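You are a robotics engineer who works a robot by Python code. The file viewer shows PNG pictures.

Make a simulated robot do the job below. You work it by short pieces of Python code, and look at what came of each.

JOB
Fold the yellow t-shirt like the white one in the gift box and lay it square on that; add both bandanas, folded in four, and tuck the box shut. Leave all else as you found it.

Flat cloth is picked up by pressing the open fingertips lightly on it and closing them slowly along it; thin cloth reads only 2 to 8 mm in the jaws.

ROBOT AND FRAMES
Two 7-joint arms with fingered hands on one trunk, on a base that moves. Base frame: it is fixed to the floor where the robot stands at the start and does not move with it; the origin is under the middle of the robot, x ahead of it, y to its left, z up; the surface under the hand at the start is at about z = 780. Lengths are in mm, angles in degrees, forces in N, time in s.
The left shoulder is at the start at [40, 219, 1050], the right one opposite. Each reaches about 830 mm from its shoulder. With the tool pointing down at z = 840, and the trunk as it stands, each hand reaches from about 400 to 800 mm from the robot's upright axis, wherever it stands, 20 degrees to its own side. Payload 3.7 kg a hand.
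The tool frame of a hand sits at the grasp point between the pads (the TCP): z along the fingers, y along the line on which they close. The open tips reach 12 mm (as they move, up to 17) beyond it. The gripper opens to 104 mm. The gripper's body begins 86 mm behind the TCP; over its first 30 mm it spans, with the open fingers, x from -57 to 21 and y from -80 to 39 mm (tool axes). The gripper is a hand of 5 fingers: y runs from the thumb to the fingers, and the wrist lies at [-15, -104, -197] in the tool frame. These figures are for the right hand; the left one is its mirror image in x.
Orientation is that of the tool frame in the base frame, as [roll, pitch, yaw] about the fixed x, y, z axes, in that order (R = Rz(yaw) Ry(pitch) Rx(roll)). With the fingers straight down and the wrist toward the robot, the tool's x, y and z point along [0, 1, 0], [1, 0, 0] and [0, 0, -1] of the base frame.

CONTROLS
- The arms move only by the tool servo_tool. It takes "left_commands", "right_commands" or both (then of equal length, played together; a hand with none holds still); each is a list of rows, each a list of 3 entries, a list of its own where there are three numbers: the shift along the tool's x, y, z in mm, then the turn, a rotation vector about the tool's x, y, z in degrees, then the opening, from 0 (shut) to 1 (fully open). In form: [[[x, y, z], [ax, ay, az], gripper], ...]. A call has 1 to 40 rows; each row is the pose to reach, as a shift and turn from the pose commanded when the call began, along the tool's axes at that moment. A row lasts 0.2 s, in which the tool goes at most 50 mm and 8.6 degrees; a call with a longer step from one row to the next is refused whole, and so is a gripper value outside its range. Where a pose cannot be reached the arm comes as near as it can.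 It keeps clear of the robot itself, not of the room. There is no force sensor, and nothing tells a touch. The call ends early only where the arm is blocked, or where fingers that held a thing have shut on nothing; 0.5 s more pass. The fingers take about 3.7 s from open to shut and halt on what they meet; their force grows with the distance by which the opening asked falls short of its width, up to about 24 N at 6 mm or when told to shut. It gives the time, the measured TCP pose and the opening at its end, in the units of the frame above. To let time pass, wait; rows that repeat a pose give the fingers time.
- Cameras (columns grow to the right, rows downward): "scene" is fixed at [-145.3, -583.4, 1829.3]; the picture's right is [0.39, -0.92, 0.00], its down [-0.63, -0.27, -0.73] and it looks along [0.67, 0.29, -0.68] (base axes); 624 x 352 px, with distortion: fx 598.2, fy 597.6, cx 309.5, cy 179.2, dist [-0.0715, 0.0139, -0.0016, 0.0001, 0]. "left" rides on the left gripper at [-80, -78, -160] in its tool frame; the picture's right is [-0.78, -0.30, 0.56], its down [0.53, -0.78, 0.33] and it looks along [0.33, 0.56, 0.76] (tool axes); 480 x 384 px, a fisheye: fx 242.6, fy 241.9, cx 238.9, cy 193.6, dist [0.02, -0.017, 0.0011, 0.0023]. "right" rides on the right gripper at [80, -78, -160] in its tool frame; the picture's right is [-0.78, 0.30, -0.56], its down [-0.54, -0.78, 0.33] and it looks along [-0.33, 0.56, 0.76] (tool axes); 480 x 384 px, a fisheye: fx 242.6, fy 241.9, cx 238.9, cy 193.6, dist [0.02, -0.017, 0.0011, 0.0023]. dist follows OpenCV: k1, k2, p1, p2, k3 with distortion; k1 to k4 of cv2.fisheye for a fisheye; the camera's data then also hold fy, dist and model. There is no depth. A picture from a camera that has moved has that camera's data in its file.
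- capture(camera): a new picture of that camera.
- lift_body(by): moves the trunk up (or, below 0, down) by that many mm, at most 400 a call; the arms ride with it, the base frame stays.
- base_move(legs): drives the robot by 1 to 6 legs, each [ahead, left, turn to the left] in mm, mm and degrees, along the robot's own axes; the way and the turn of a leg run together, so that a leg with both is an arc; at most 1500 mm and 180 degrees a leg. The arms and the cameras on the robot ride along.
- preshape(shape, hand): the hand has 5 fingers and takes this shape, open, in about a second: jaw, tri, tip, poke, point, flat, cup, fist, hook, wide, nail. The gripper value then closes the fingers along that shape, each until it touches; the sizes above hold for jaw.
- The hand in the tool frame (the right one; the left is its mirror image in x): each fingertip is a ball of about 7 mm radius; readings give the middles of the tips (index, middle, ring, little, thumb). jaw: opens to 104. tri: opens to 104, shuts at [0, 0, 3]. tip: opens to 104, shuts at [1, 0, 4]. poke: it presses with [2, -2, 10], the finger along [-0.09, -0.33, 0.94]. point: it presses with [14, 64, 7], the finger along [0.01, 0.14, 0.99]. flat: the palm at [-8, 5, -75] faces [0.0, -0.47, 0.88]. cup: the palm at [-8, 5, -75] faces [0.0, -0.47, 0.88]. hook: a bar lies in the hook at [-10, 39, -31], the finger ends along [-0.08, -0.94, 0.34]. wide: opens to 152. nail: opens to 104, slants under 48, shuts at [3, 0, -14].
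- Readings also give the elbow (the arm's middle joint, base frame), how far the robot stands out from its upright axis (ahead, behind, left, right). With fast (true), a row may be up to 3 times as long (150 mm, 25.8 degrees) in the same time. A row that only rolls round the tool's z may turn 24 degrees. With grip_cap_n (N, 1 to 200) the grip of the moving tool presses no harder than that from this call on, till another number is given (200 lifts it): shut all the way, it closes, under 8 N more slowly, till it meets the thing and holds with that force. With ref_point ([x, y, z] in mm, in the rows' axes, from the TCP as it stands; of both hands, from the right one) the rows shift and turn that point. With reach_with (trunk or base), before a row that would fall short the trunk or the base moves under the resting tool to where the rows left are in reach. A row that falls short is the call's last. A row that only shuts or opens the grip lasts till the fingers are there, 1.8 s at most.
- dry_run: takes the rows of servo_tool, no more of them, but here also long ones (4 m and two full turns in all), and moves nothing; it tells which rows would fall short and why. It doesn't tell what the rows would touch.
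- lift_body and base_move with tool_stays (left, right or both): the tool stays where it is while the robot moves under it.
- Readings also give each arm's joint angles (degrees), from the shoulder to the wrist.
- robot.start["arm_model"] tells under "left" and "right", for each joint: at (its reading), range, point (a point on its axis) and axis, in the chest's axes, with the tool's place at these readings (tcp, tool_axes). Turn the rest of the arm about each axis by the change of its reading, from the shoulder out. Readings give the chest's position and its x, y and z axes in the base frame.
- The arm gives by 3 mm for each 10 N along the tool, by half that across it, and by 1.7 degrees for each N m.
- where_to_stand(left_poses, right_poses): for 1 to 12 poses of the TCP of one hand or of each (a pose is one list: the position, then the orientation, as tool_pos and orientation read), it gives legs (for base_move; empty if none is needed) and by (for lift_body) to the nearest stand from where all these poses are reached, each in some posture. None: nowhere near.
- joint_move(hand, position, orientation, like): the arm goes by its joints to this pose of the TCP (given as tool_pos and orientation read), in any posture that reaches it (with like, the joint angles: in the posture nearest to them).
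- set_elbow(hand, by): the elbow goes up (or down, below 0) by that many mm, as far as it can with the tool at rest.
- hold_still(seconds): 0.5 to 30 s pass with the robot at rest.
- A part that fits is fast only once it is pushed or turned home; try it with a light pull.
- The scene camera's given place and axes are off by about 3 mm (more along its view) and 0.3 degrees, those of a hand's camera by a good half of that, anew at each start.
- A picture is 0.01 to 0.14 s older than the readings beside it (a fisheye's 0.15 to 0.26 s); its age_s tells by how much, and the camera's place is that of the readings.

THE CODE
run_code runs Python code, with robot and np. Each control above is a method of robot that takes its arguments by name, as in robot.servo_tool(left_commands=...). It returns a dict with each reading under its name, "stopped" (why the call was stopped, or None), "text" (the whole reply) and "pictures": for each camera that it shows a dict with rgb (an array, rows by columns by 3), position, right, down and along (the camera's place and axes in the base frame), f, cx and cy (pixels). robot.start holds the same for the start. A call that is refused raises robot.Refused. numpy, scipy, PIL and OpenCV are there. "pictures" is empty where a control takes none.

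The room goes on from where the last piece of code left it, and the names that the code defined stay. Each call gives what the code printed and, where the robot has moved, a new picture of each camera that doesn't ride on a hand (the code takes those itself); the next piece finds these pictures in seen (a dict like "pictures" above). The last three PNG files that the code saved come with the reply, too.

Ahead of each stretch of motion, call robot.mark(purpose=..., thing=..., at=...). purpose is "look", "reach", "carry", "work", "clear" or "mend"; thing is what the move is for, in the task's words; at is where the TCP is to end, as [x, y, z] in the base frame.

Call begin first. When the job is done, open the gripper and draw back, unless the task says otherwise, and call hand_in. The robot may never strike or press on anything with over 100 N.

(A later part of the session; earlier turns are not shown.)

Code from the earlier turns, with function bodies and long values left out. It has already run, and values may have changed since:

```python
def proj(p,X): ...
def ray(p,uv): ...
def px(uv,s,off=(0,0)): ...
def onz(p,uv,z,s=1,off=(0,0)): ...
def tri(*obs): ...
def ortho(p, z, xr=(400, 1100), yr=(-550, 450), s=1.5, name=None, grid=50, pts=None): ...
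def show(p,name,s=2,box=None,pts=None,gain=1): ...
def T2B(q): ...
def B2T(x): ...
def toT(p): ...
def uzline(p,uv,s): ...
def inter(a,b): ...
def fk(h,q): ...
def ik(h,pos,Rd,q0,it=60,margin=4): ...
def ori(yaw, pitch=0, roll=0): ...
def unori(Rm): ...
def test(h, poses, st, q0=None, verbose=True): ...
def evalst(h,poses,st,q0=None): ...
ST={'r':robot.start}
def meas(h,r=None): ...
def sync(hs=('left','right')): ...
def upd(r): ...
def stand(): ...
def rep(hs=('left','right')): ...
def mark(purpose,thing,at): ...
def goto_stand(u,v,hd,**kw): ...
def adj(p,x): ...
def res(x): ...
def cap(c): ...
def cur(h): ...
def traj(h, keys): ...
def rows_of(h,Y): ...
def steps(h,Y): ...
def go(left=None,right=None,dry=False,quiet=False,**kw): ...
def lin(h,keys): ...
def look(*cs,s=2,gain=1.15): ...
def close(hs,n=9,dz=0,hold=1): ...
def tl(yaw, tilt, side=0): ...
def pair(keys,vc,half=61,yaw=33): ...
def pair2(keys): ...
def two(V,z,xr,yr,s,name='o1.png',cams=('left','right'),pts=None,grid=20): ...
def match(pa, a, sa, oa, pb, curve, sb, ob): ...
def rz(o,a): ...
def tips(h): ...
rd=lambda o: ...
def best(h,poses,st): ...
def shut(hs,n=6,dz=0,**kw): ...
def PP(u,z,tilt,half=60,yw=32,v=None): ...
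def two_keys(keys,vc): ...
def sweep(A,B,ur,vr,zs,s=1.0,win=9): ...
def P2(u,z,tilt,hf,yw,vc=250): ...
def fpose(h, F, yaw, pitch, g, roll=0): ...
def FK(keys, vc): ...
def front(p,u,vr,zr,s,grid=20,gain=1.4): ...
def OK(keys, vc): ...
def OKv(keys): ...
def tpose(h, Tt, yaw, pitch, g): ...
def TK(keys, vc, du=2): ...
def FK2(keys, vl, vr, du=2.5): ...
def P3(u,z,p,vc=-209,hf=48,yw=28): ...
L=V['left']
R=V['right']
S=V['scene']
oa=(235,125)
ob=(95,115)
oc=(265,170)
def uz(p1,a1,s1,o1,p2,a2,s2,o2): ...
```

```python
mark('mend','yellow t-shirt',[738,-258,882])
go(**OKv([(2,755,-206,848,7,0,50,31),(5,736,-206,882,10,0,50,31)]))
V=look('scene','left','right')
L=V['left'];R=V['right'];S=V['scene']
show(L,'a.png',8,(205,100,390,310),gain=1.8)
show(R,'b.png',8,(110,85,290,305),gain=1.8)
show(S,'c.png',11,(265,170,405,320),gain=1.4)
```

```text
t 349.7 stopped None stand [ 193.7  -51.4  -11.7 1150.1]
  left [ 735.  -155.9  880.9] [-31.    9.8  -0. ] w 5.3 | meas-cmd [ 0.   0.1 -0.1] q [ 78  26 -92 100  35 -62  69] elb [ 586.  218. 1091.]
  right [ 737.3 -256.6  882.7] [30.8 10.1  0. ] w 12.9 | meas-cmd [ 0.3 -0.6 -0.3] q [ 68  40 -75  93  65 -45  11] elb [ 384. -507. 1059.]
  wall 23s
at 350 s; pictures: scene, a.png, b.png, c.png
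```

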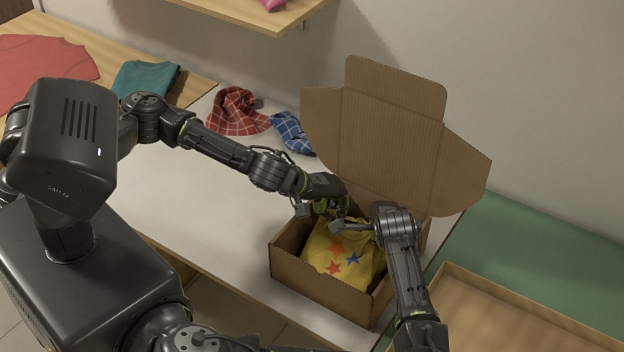

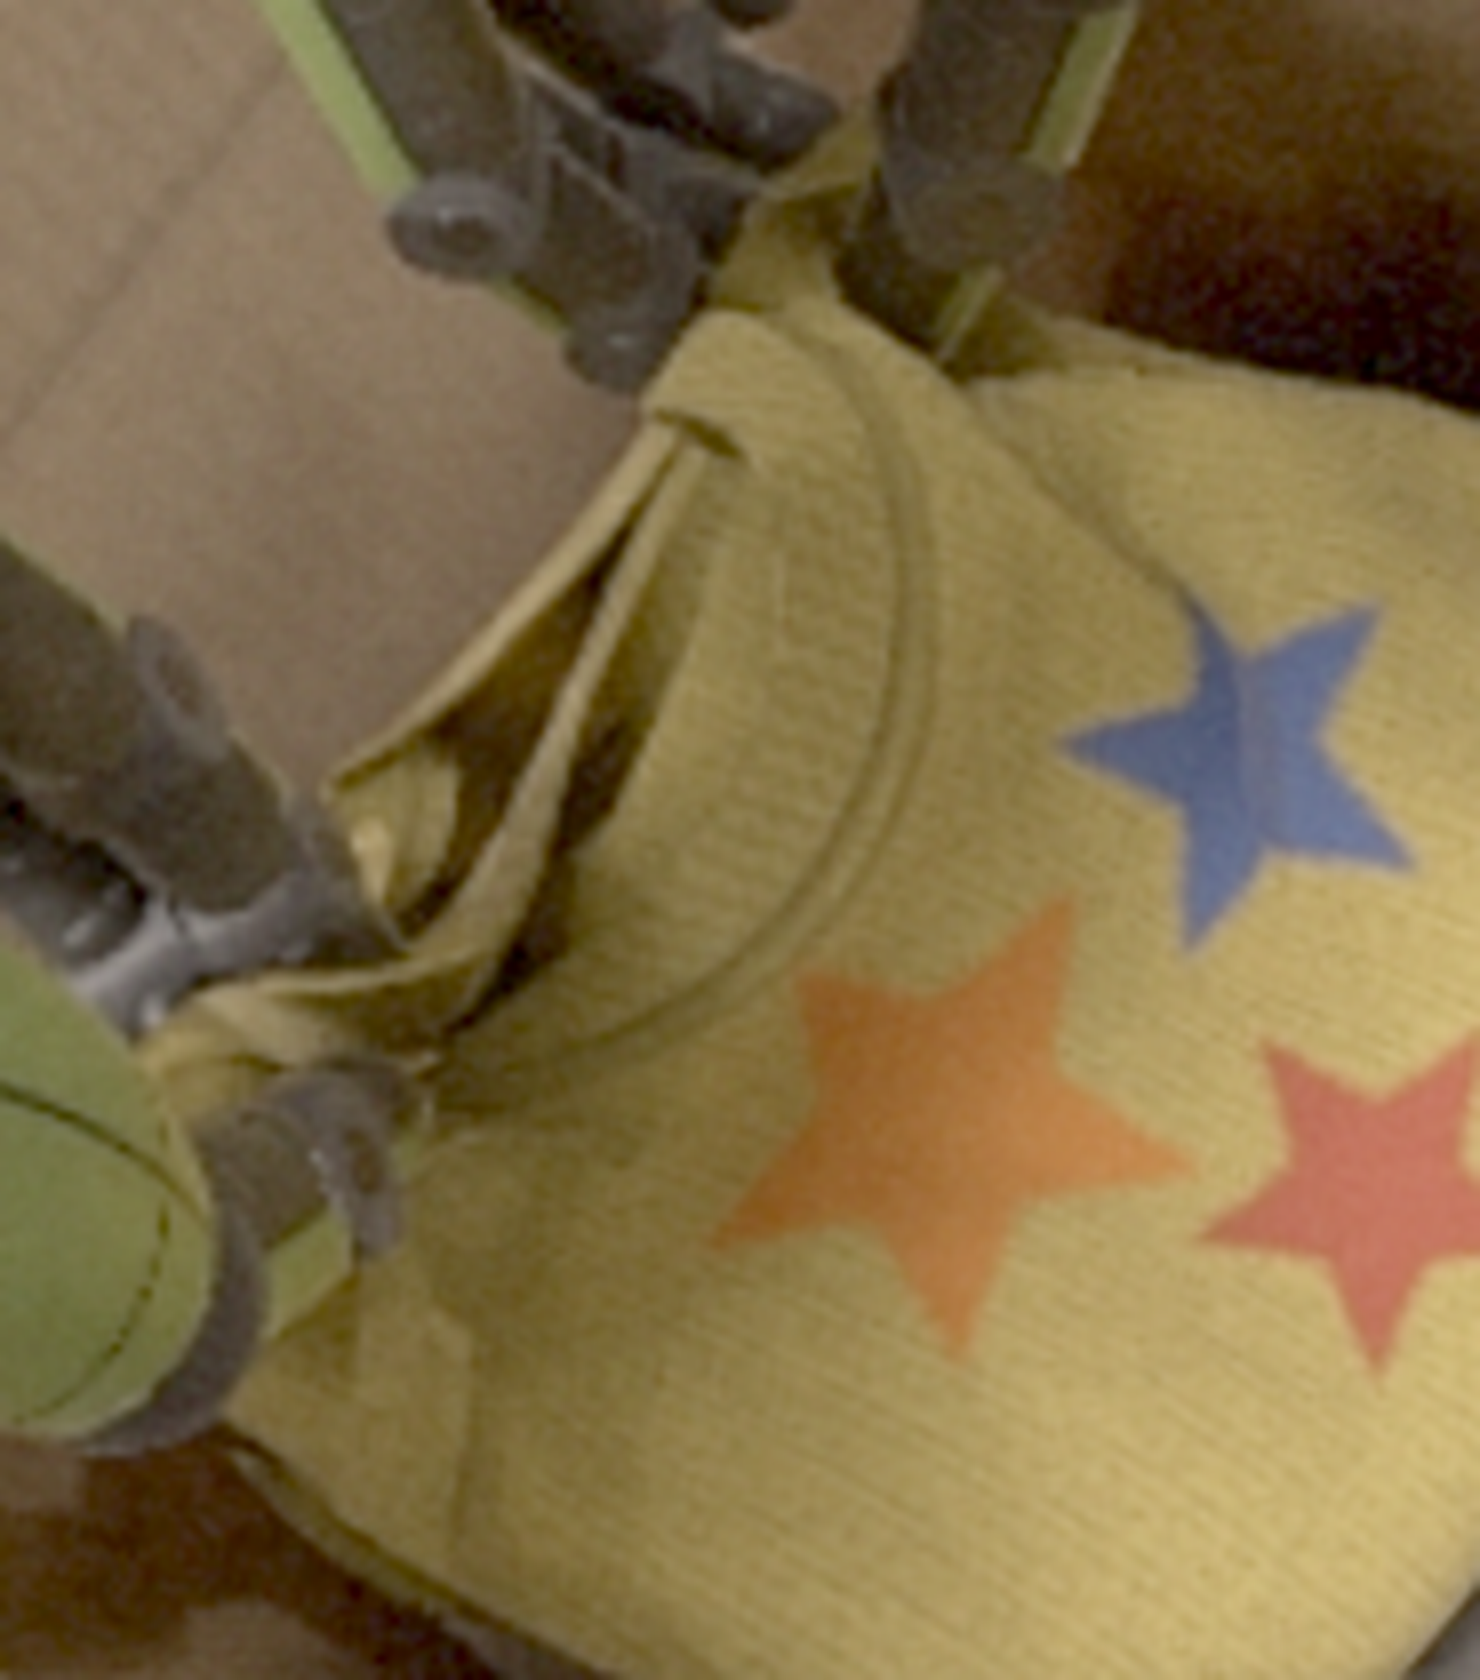

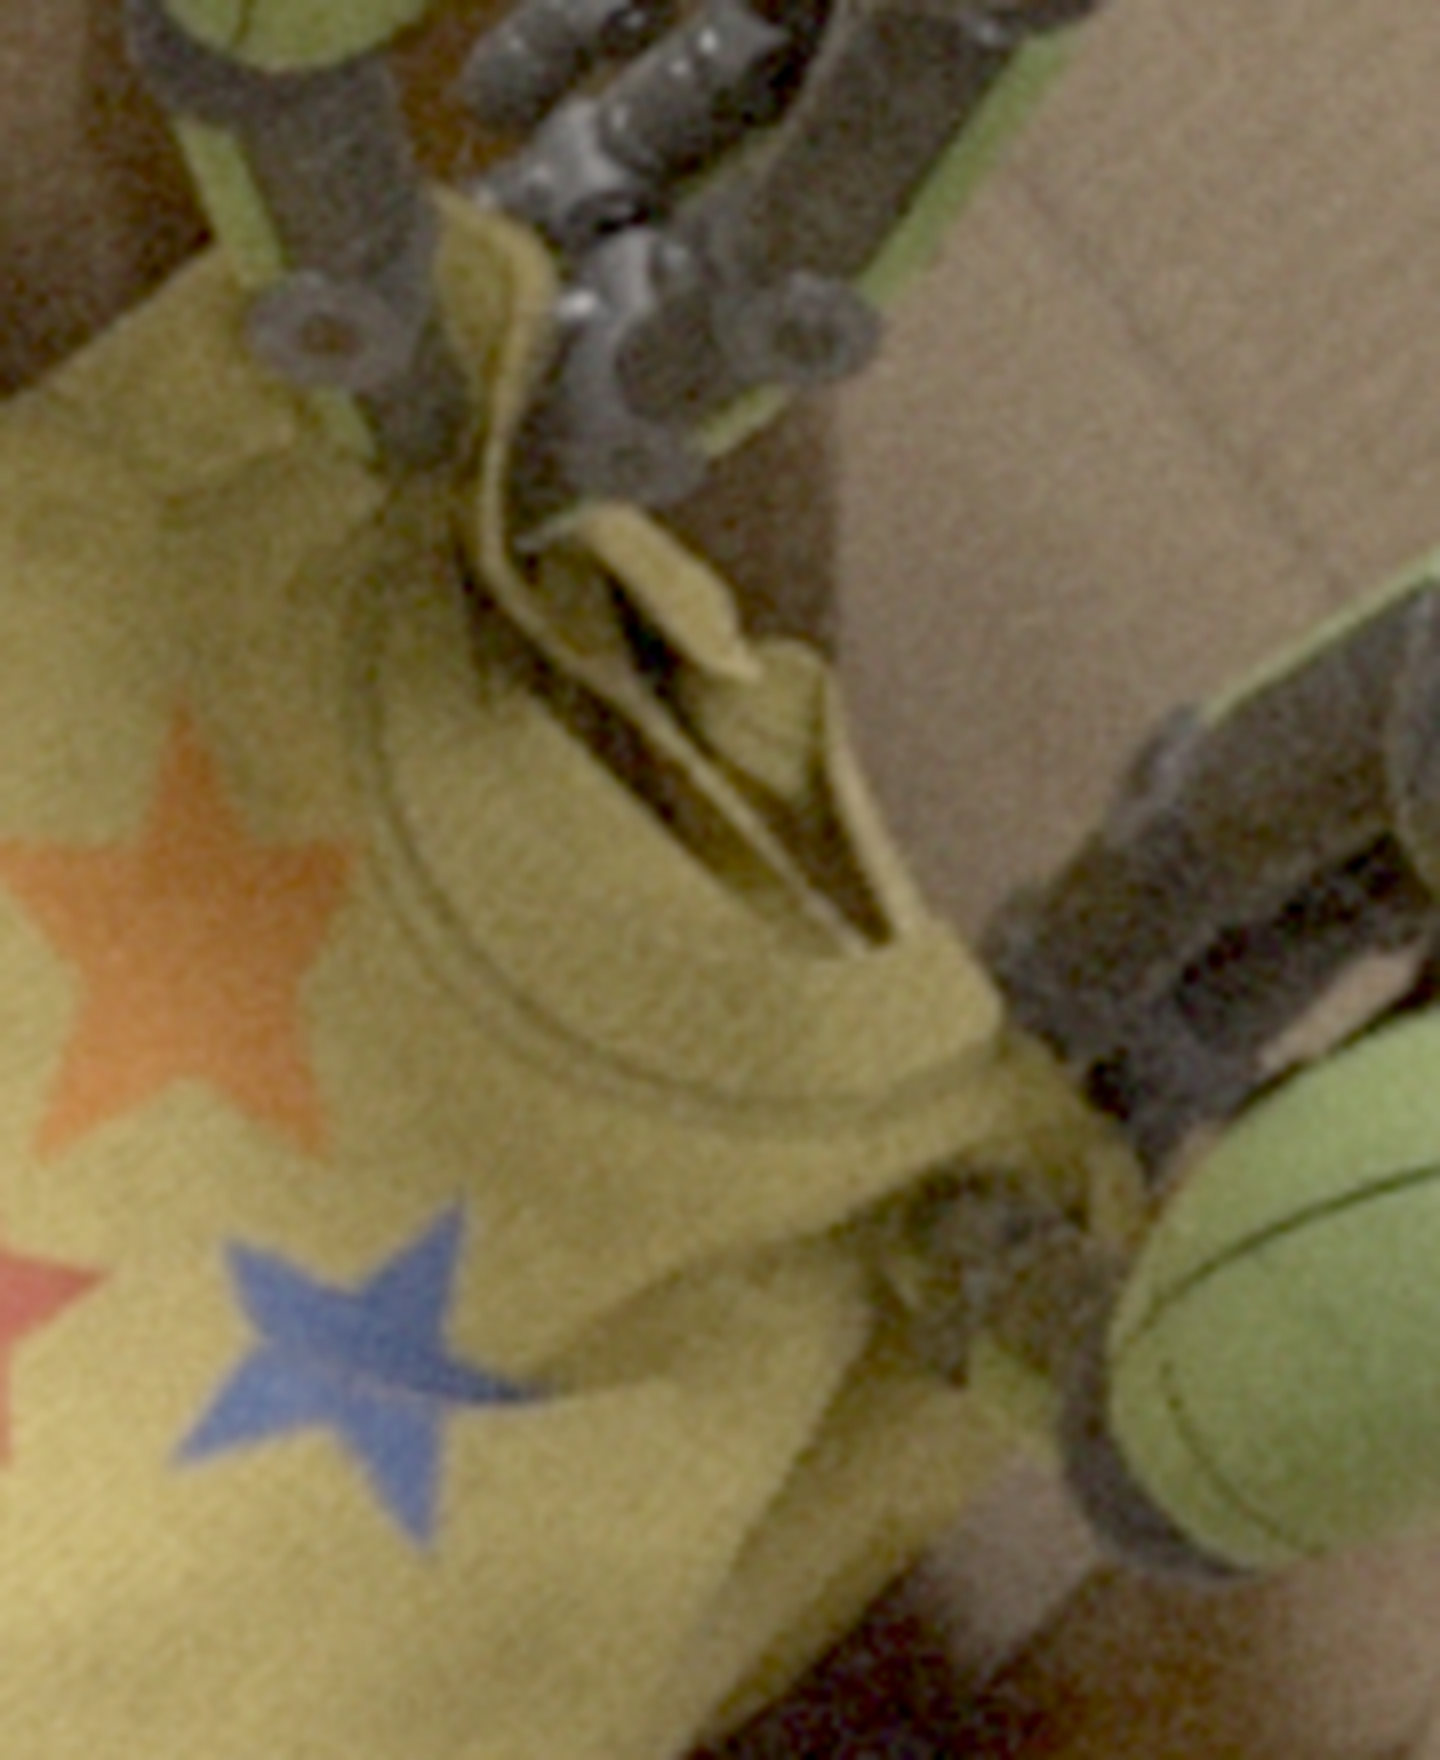

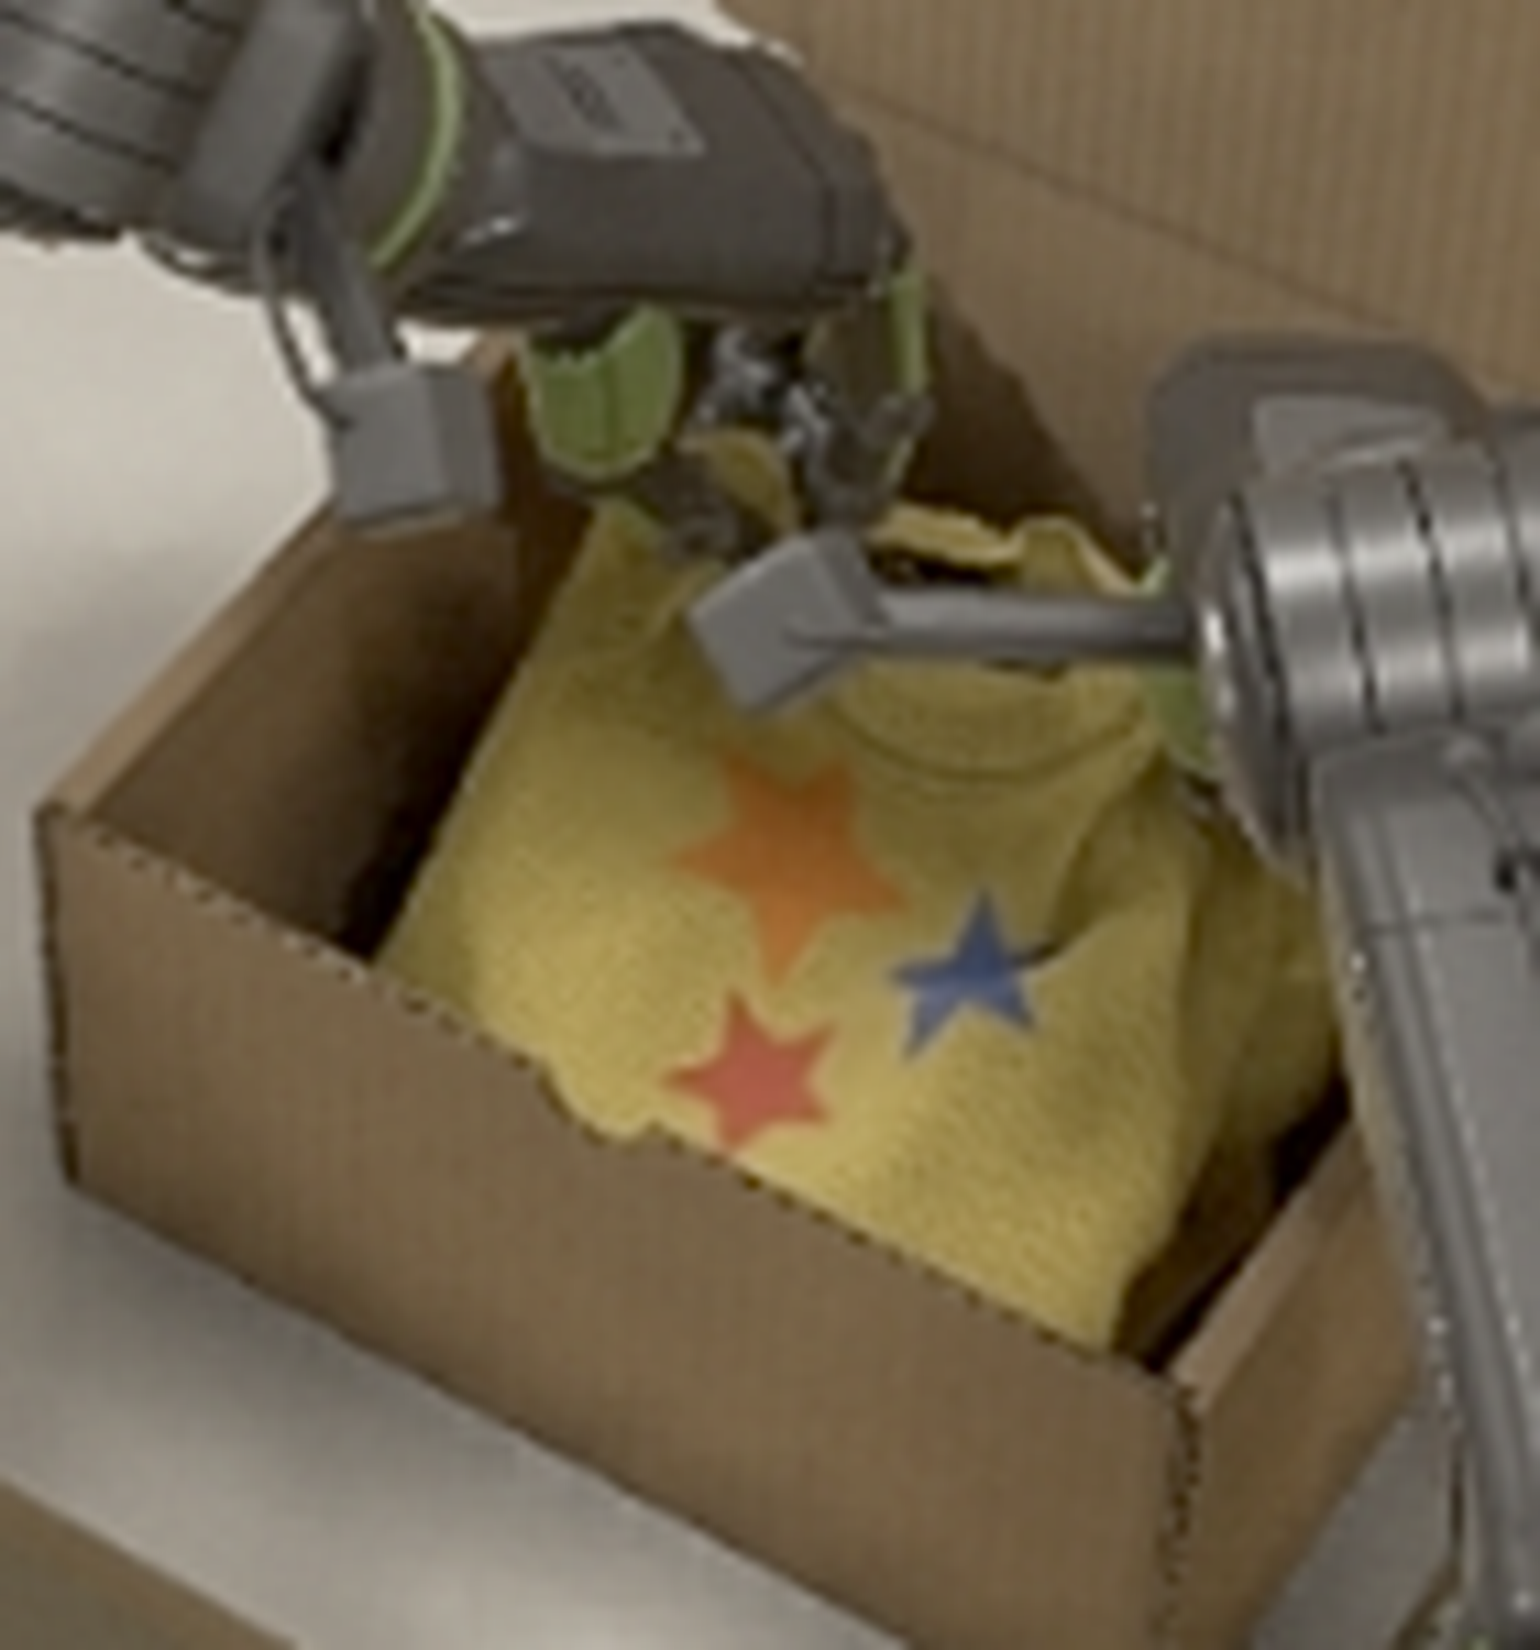

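```python
oa=(205,100);ob=(110,85)
print('hem mid',tri((L,(335,785),8,oa),(R,(810,650),8,ob),(S,(1060,520),11,oc)))
print('hem left',tri((R,(610,510),8,ob),(S,(900,508),11,oc)),tri((L,(365,825),8,oa),(R,(745,660),8,ob),(S,(1010,545),11,oc)))
print('collar R',tri((L,(650,410),8,oa),(R,(940,925),8,ob)))
print('red',tri((L,(1375,1190),8,oa),(S,(755,1075),11,oc)))
two(V,822,(600,860),(-340,-80),3,grid=20,name='a.png');print(L['position'],R['position'])
print(ST['r']['left_fingertips'],ST['r']['right_fingertips'])
show(L,'left.png',2,gain=1.5);show(R,'right.png',2,gain=1.5)
```

```text
hem mid (array([ 799.1, -186.9,  847.1]), [3.4, 4.7, 3.4])
hem left (array([ 791.9, -153. ,  839.6]), [4.0, 4.0]) (array([ 784.6, -184.4,  850.9]), [2.3, 3.0, 2.4])
collar R (array([ 733.7, -229.8,  900.4]), [2.1, 2.1])
red (array([ 655.1, -206.9,  830.9]), [0.4, 0.4])
[ 604.97693814 -170.91367506 1025.        ] [ 606.16746412 -242.08854877 1026.7       ]
[[-5.5, 9.0, 4.9], [10.6, 8.1, 3.7], [26.9, 4.3, -0.7], [42.1, 6.2, -11.5], [-1.0, -4.2, 1.5]] [[5.5, 12.7, 2.4], [-10.9, 11.4, 1.8], [-27.2, 9.3, 0.1], [-43.3, 10.7, -11.3], [0.5, -3.3, 0.2]]
at 350 s; pictures: a.png, left.png, right.png
```

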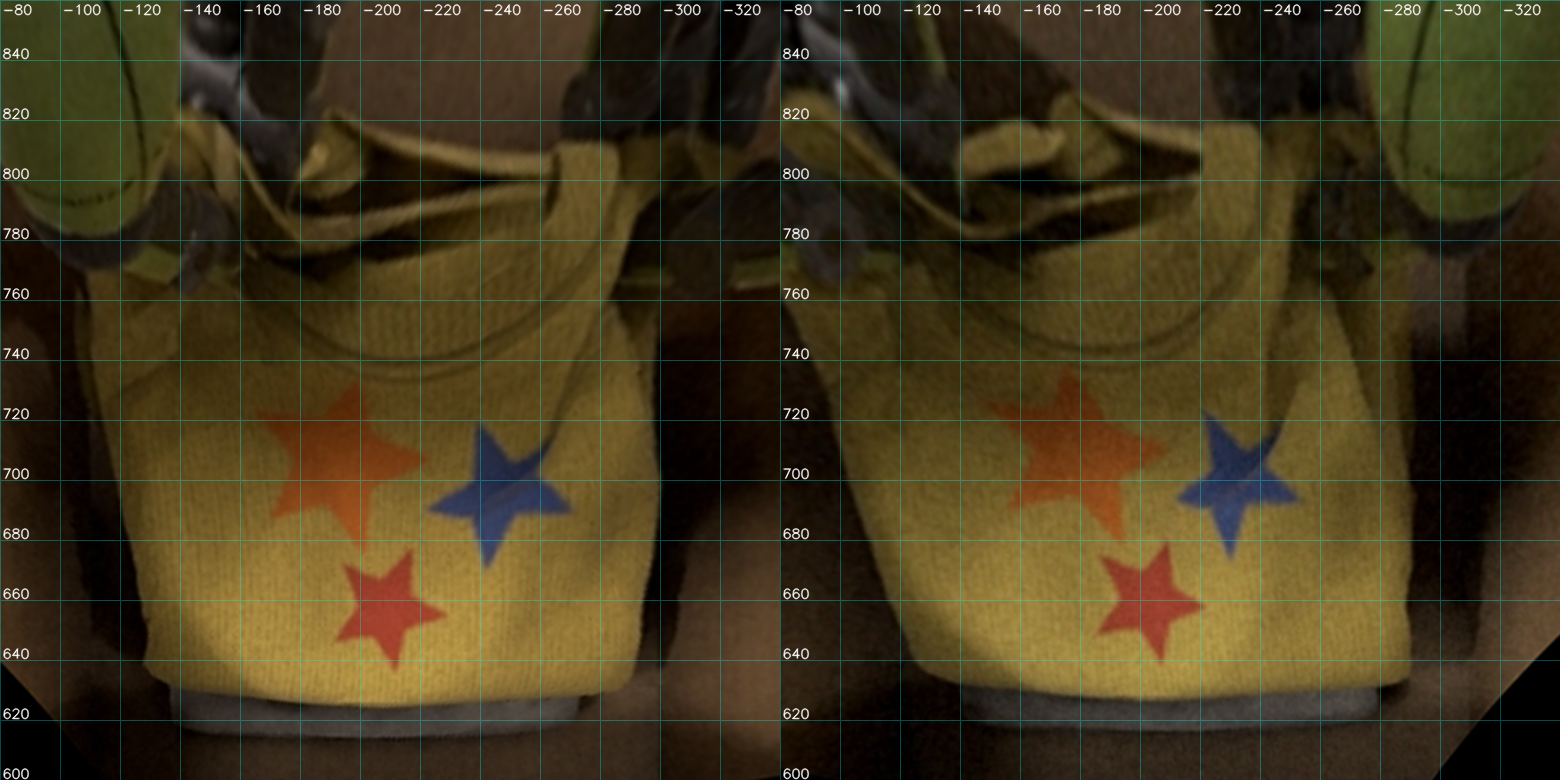

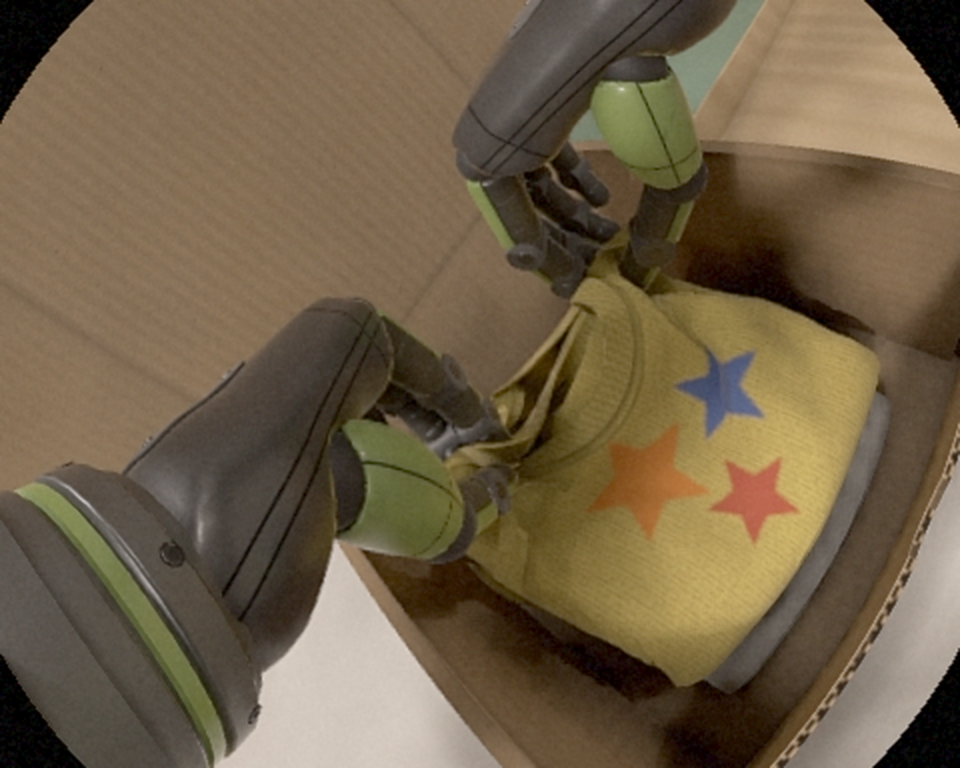

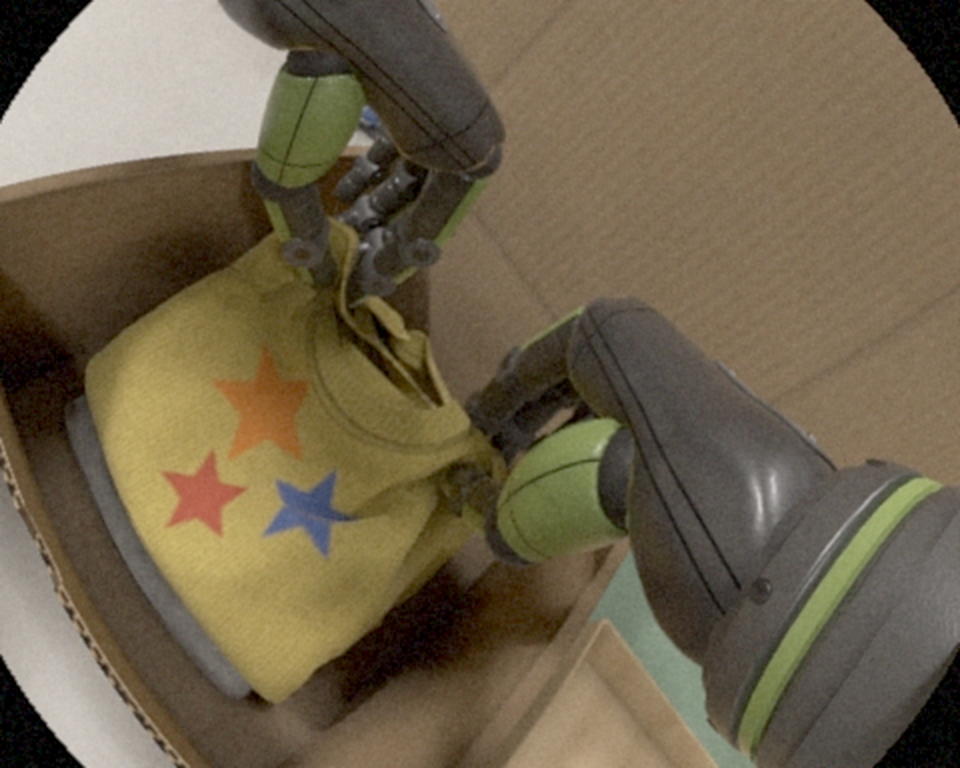

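```python
mark('mend','yellow t-shirt',[792,-258,836])
go(**OKv([(3,768,-207,880,13,0,51,30),(6,790,-208,856,17,0,52,29),(8,792,-208,836,18,0,52,29)]))
V=look('scene','left','right')
L=V['left'];R=V['right'];S=V['scene']
two(V,822,(600,860),(-340,-80),3,grid=20,name='a.png');print(L['position'],R['position'])
```

```text
t 352.1 stopped None stand [ 193.7  -51.4  -11.7 1150. ]
  left [ 790.9 -156.6  834.3] [-29.2  17.7   0.1] w 5.3 | meas-cmd [-0.1 -0.6 -0.7] q [ 71  24 -93  89  20 -50  74] elb [ 578.  211. 1054.]
  right [ 793.2 -260.5  836.7] [29.2 17.9 -0.1] w 12.9 | meas-cmd [ 0.2 -0.5 -0.3] q [ 62  34 -74  78  66 -30   2] elb [ 397. -481. 1029.]
  wall 29s
[ 644.4423155  -166.54858748  962.8       ] [ 645.95529156 -250.98679508  965.2       ]
at 352 s; pictures: scene, left.png, right.png, a.png
```

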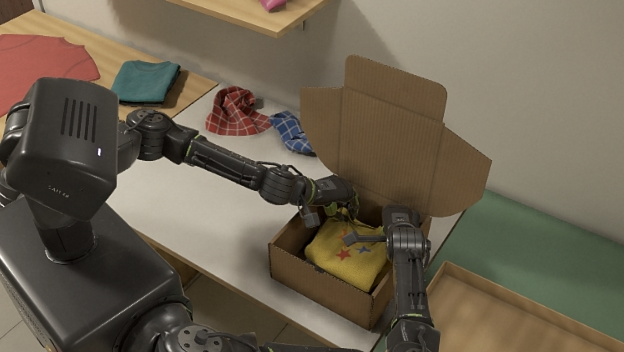

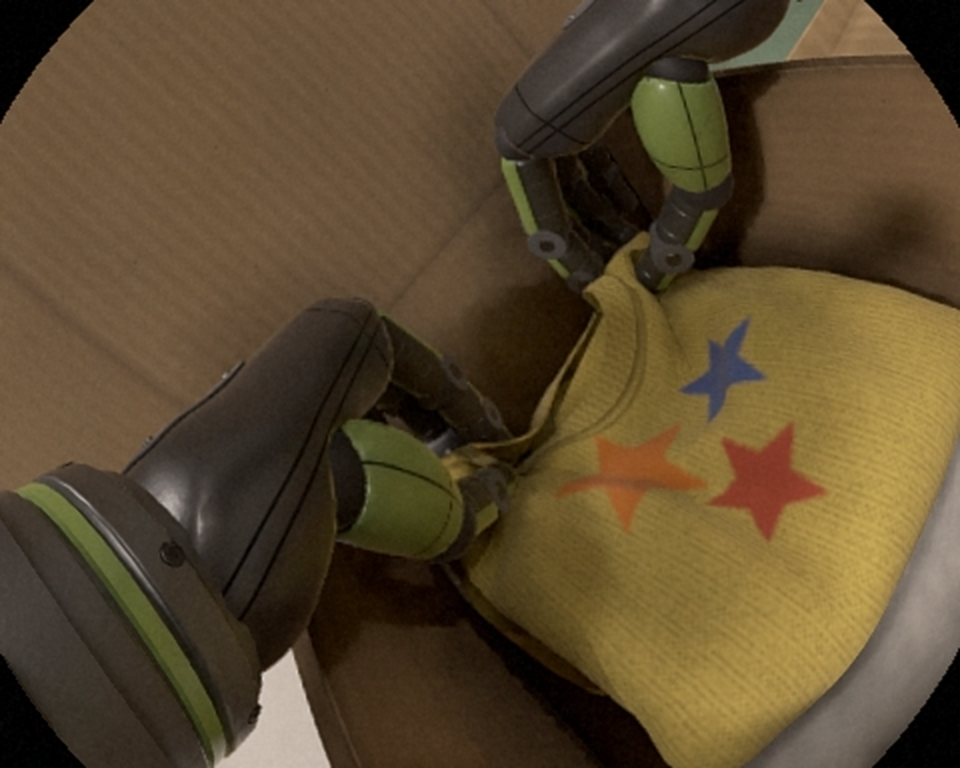

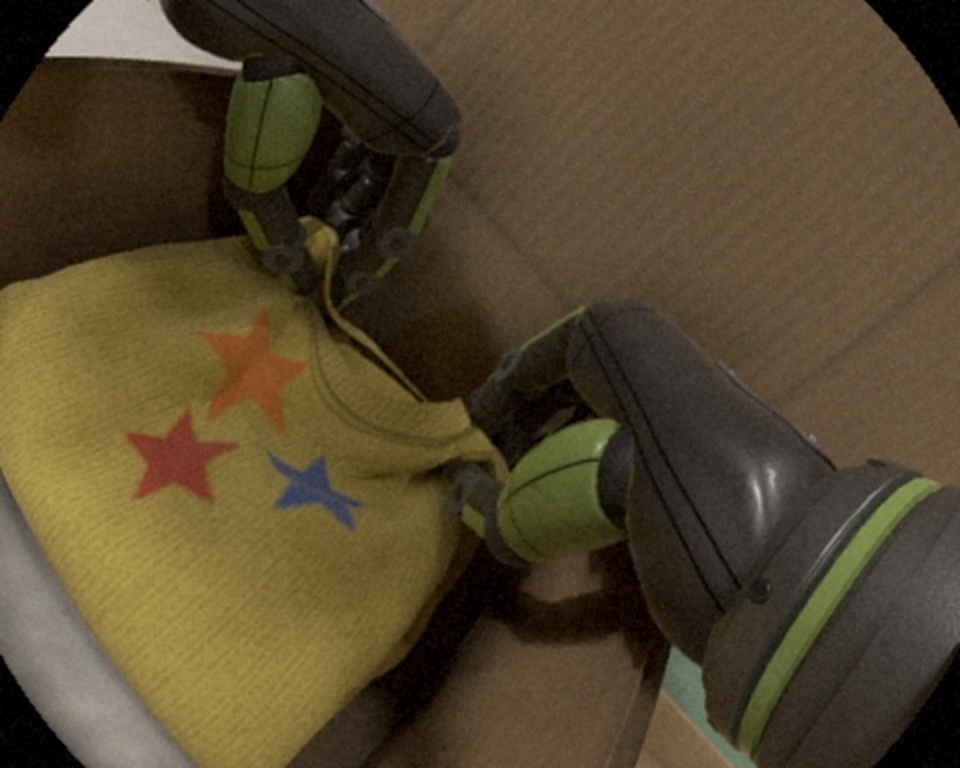

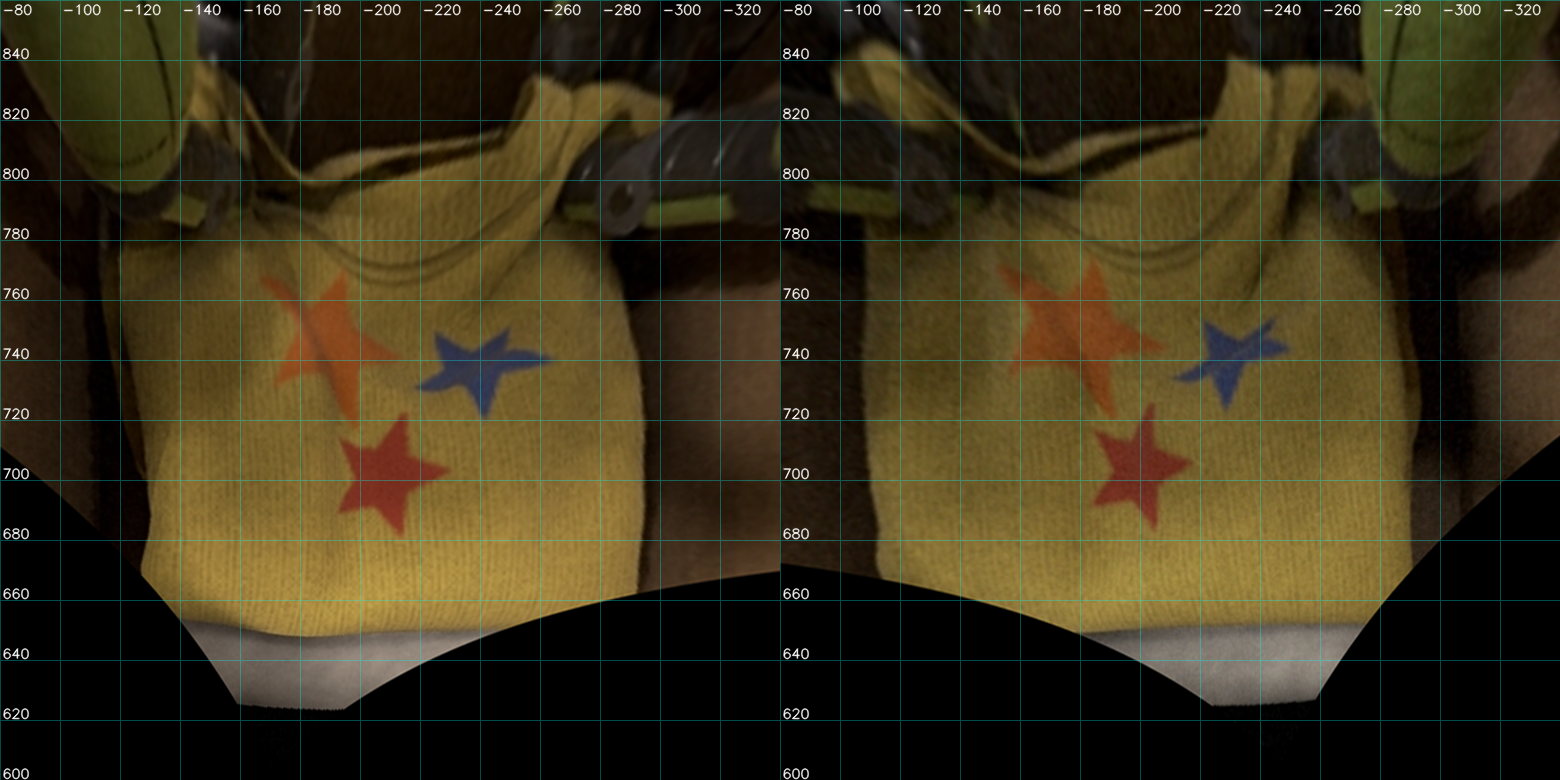

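```python
mark('mend','yellow t-shirt',[664,-260,860])
K1=OKv([(3,780,-208,835,18,.28,53,29),(6,776,-208,882,14,.3,53,30)])
K2=two_keys([(12,664,866,-10,.3,53,31)],-208)
go(left=K1['left']+K2['left'],right=K1['right']+K2['right'])
V=look('scene','left','right')
L=V['left'];R=V['right'];S=V['scene']
two(V,822,(580,860),(-340,-80),3,grid=20,name='a.png');print(L['position'],R['position'])
print(tips('left').round());print(tips('right').round())
```

```text
t 355.5 stopped None stand [ 193.7  -51.4  -11.7 1150.9]
  left [ 663.6 -154.8  864.8] [-31.2  -8.7  -5.2] w 29.7 | meas-cmd [ 0.6  0.2 -0.2] q [ 79  24 -91 100  56 -68  65] elb [ 590.  204. 1096.]
  right [ 664.8 -261.5  867. ] [31.4 -8.7  5.2] w 29.4 | meas-cmd [-0.2 -0.5  0. ] q [ 72  41 -79  97  75 -62  14] elb [ 387. -510. 1079.]
  wall 28s
[ 585.90682642 -183.80478979 1041.1       ] [ 585.91417879 -233.23109803 1043.7       ]
[[ 679. -172.  859.]
 [ 687. -156.  857.]
 [ 697. -143.  859.]
 [ 709. -131.  869.]
 [ 644. -143.  866.]]
[[ 679. -244.  861.]
 [ 688. -259.  859.]
 [ 698. -272.  861.]
 [ 710. -285.  872.]
 [ 644. -274.  868.]]
at 356 s; pictures: scene, left.png, right.png, a.png
```

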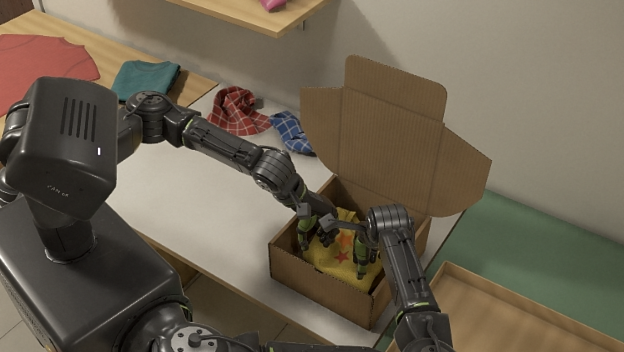

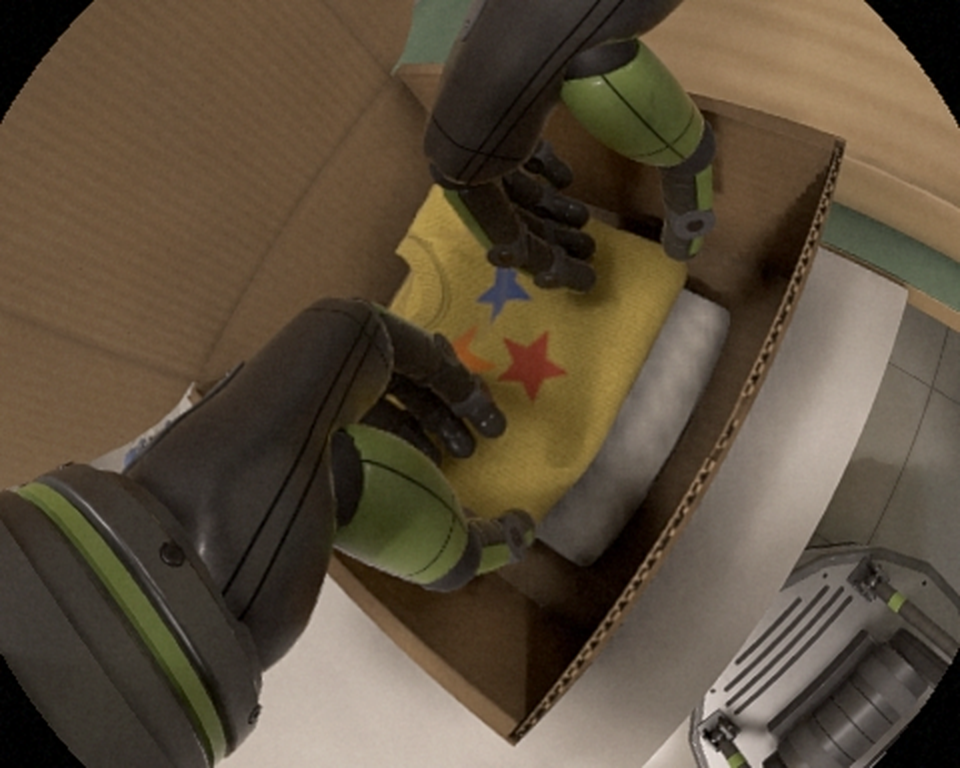

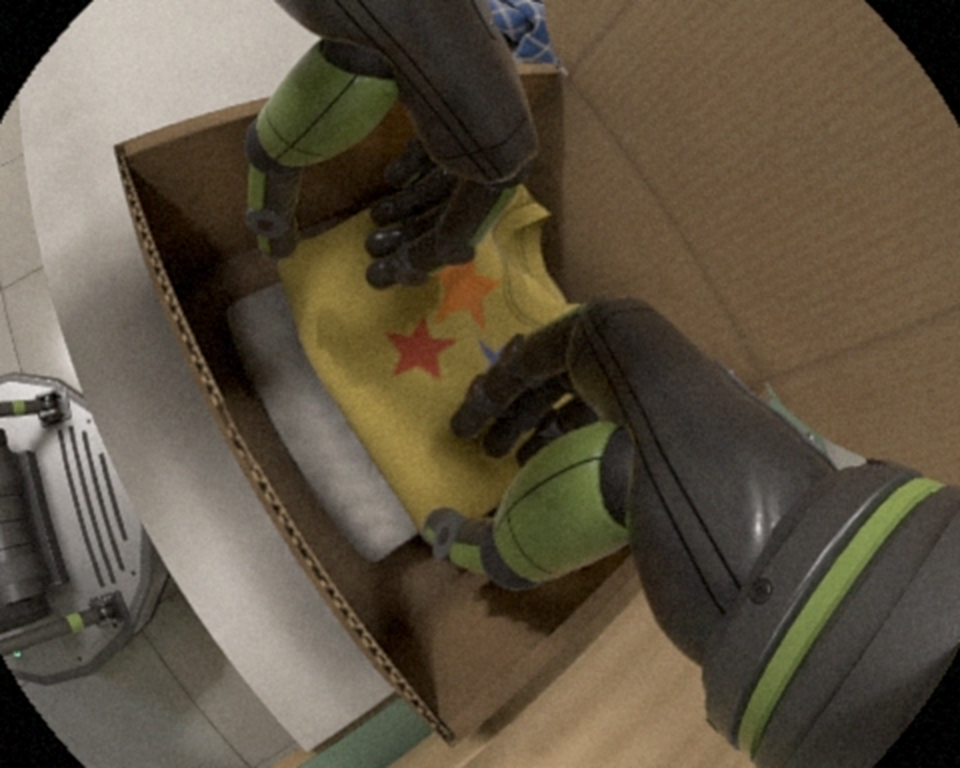

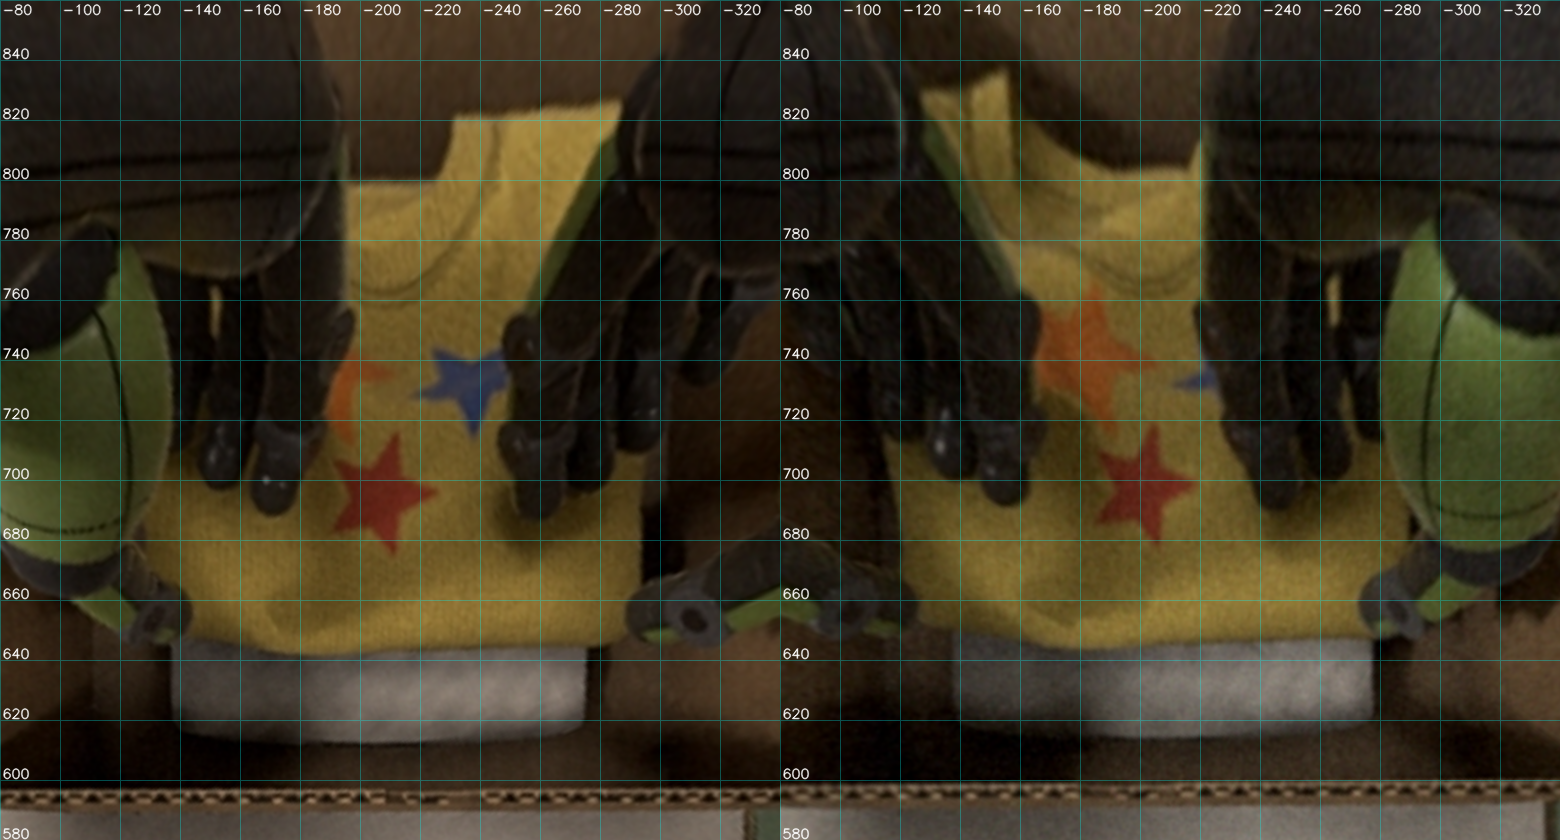

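```python
mark('mend','yellow t-shirt',[667,-260,819])
go(**two_keys([(2,657,845,-12,.3,53,31),(4,655,819,-12,.3,53,31),(10,666,817,-12,0,51,31),(11,666,817,-12,0,51,31)],-208))
V=look('left','right')
L=V['left'];R=V['right']
two(V,822,(580,860),(-340,-80),3,grid=20,name='a.png')
```

```text
t 359.0 stopped None stand [ 193.6  -51.4  -11.7 1150.8]
  left [ 665.4 -158.7  819.7] [-31.5  -9.9  -6.2] w 0.0 | meas-cmd [ 0.4 -1.7  3.7] q [ 75  22 -93  95  54 -63  64] elb [ 586.  197. 1073.]
  right [ 667.3 -257.4  821.7] [31.7 -9.7  6.3] w 0.0 | meas-cmd [0.3 1.6 3.7] q [ 68  38 -80  91  74 -58  11] elb [ 391. -499. 1057.]
  wall 83s
at 359 s; pictures: scene, left.png, right.png, a.png
```

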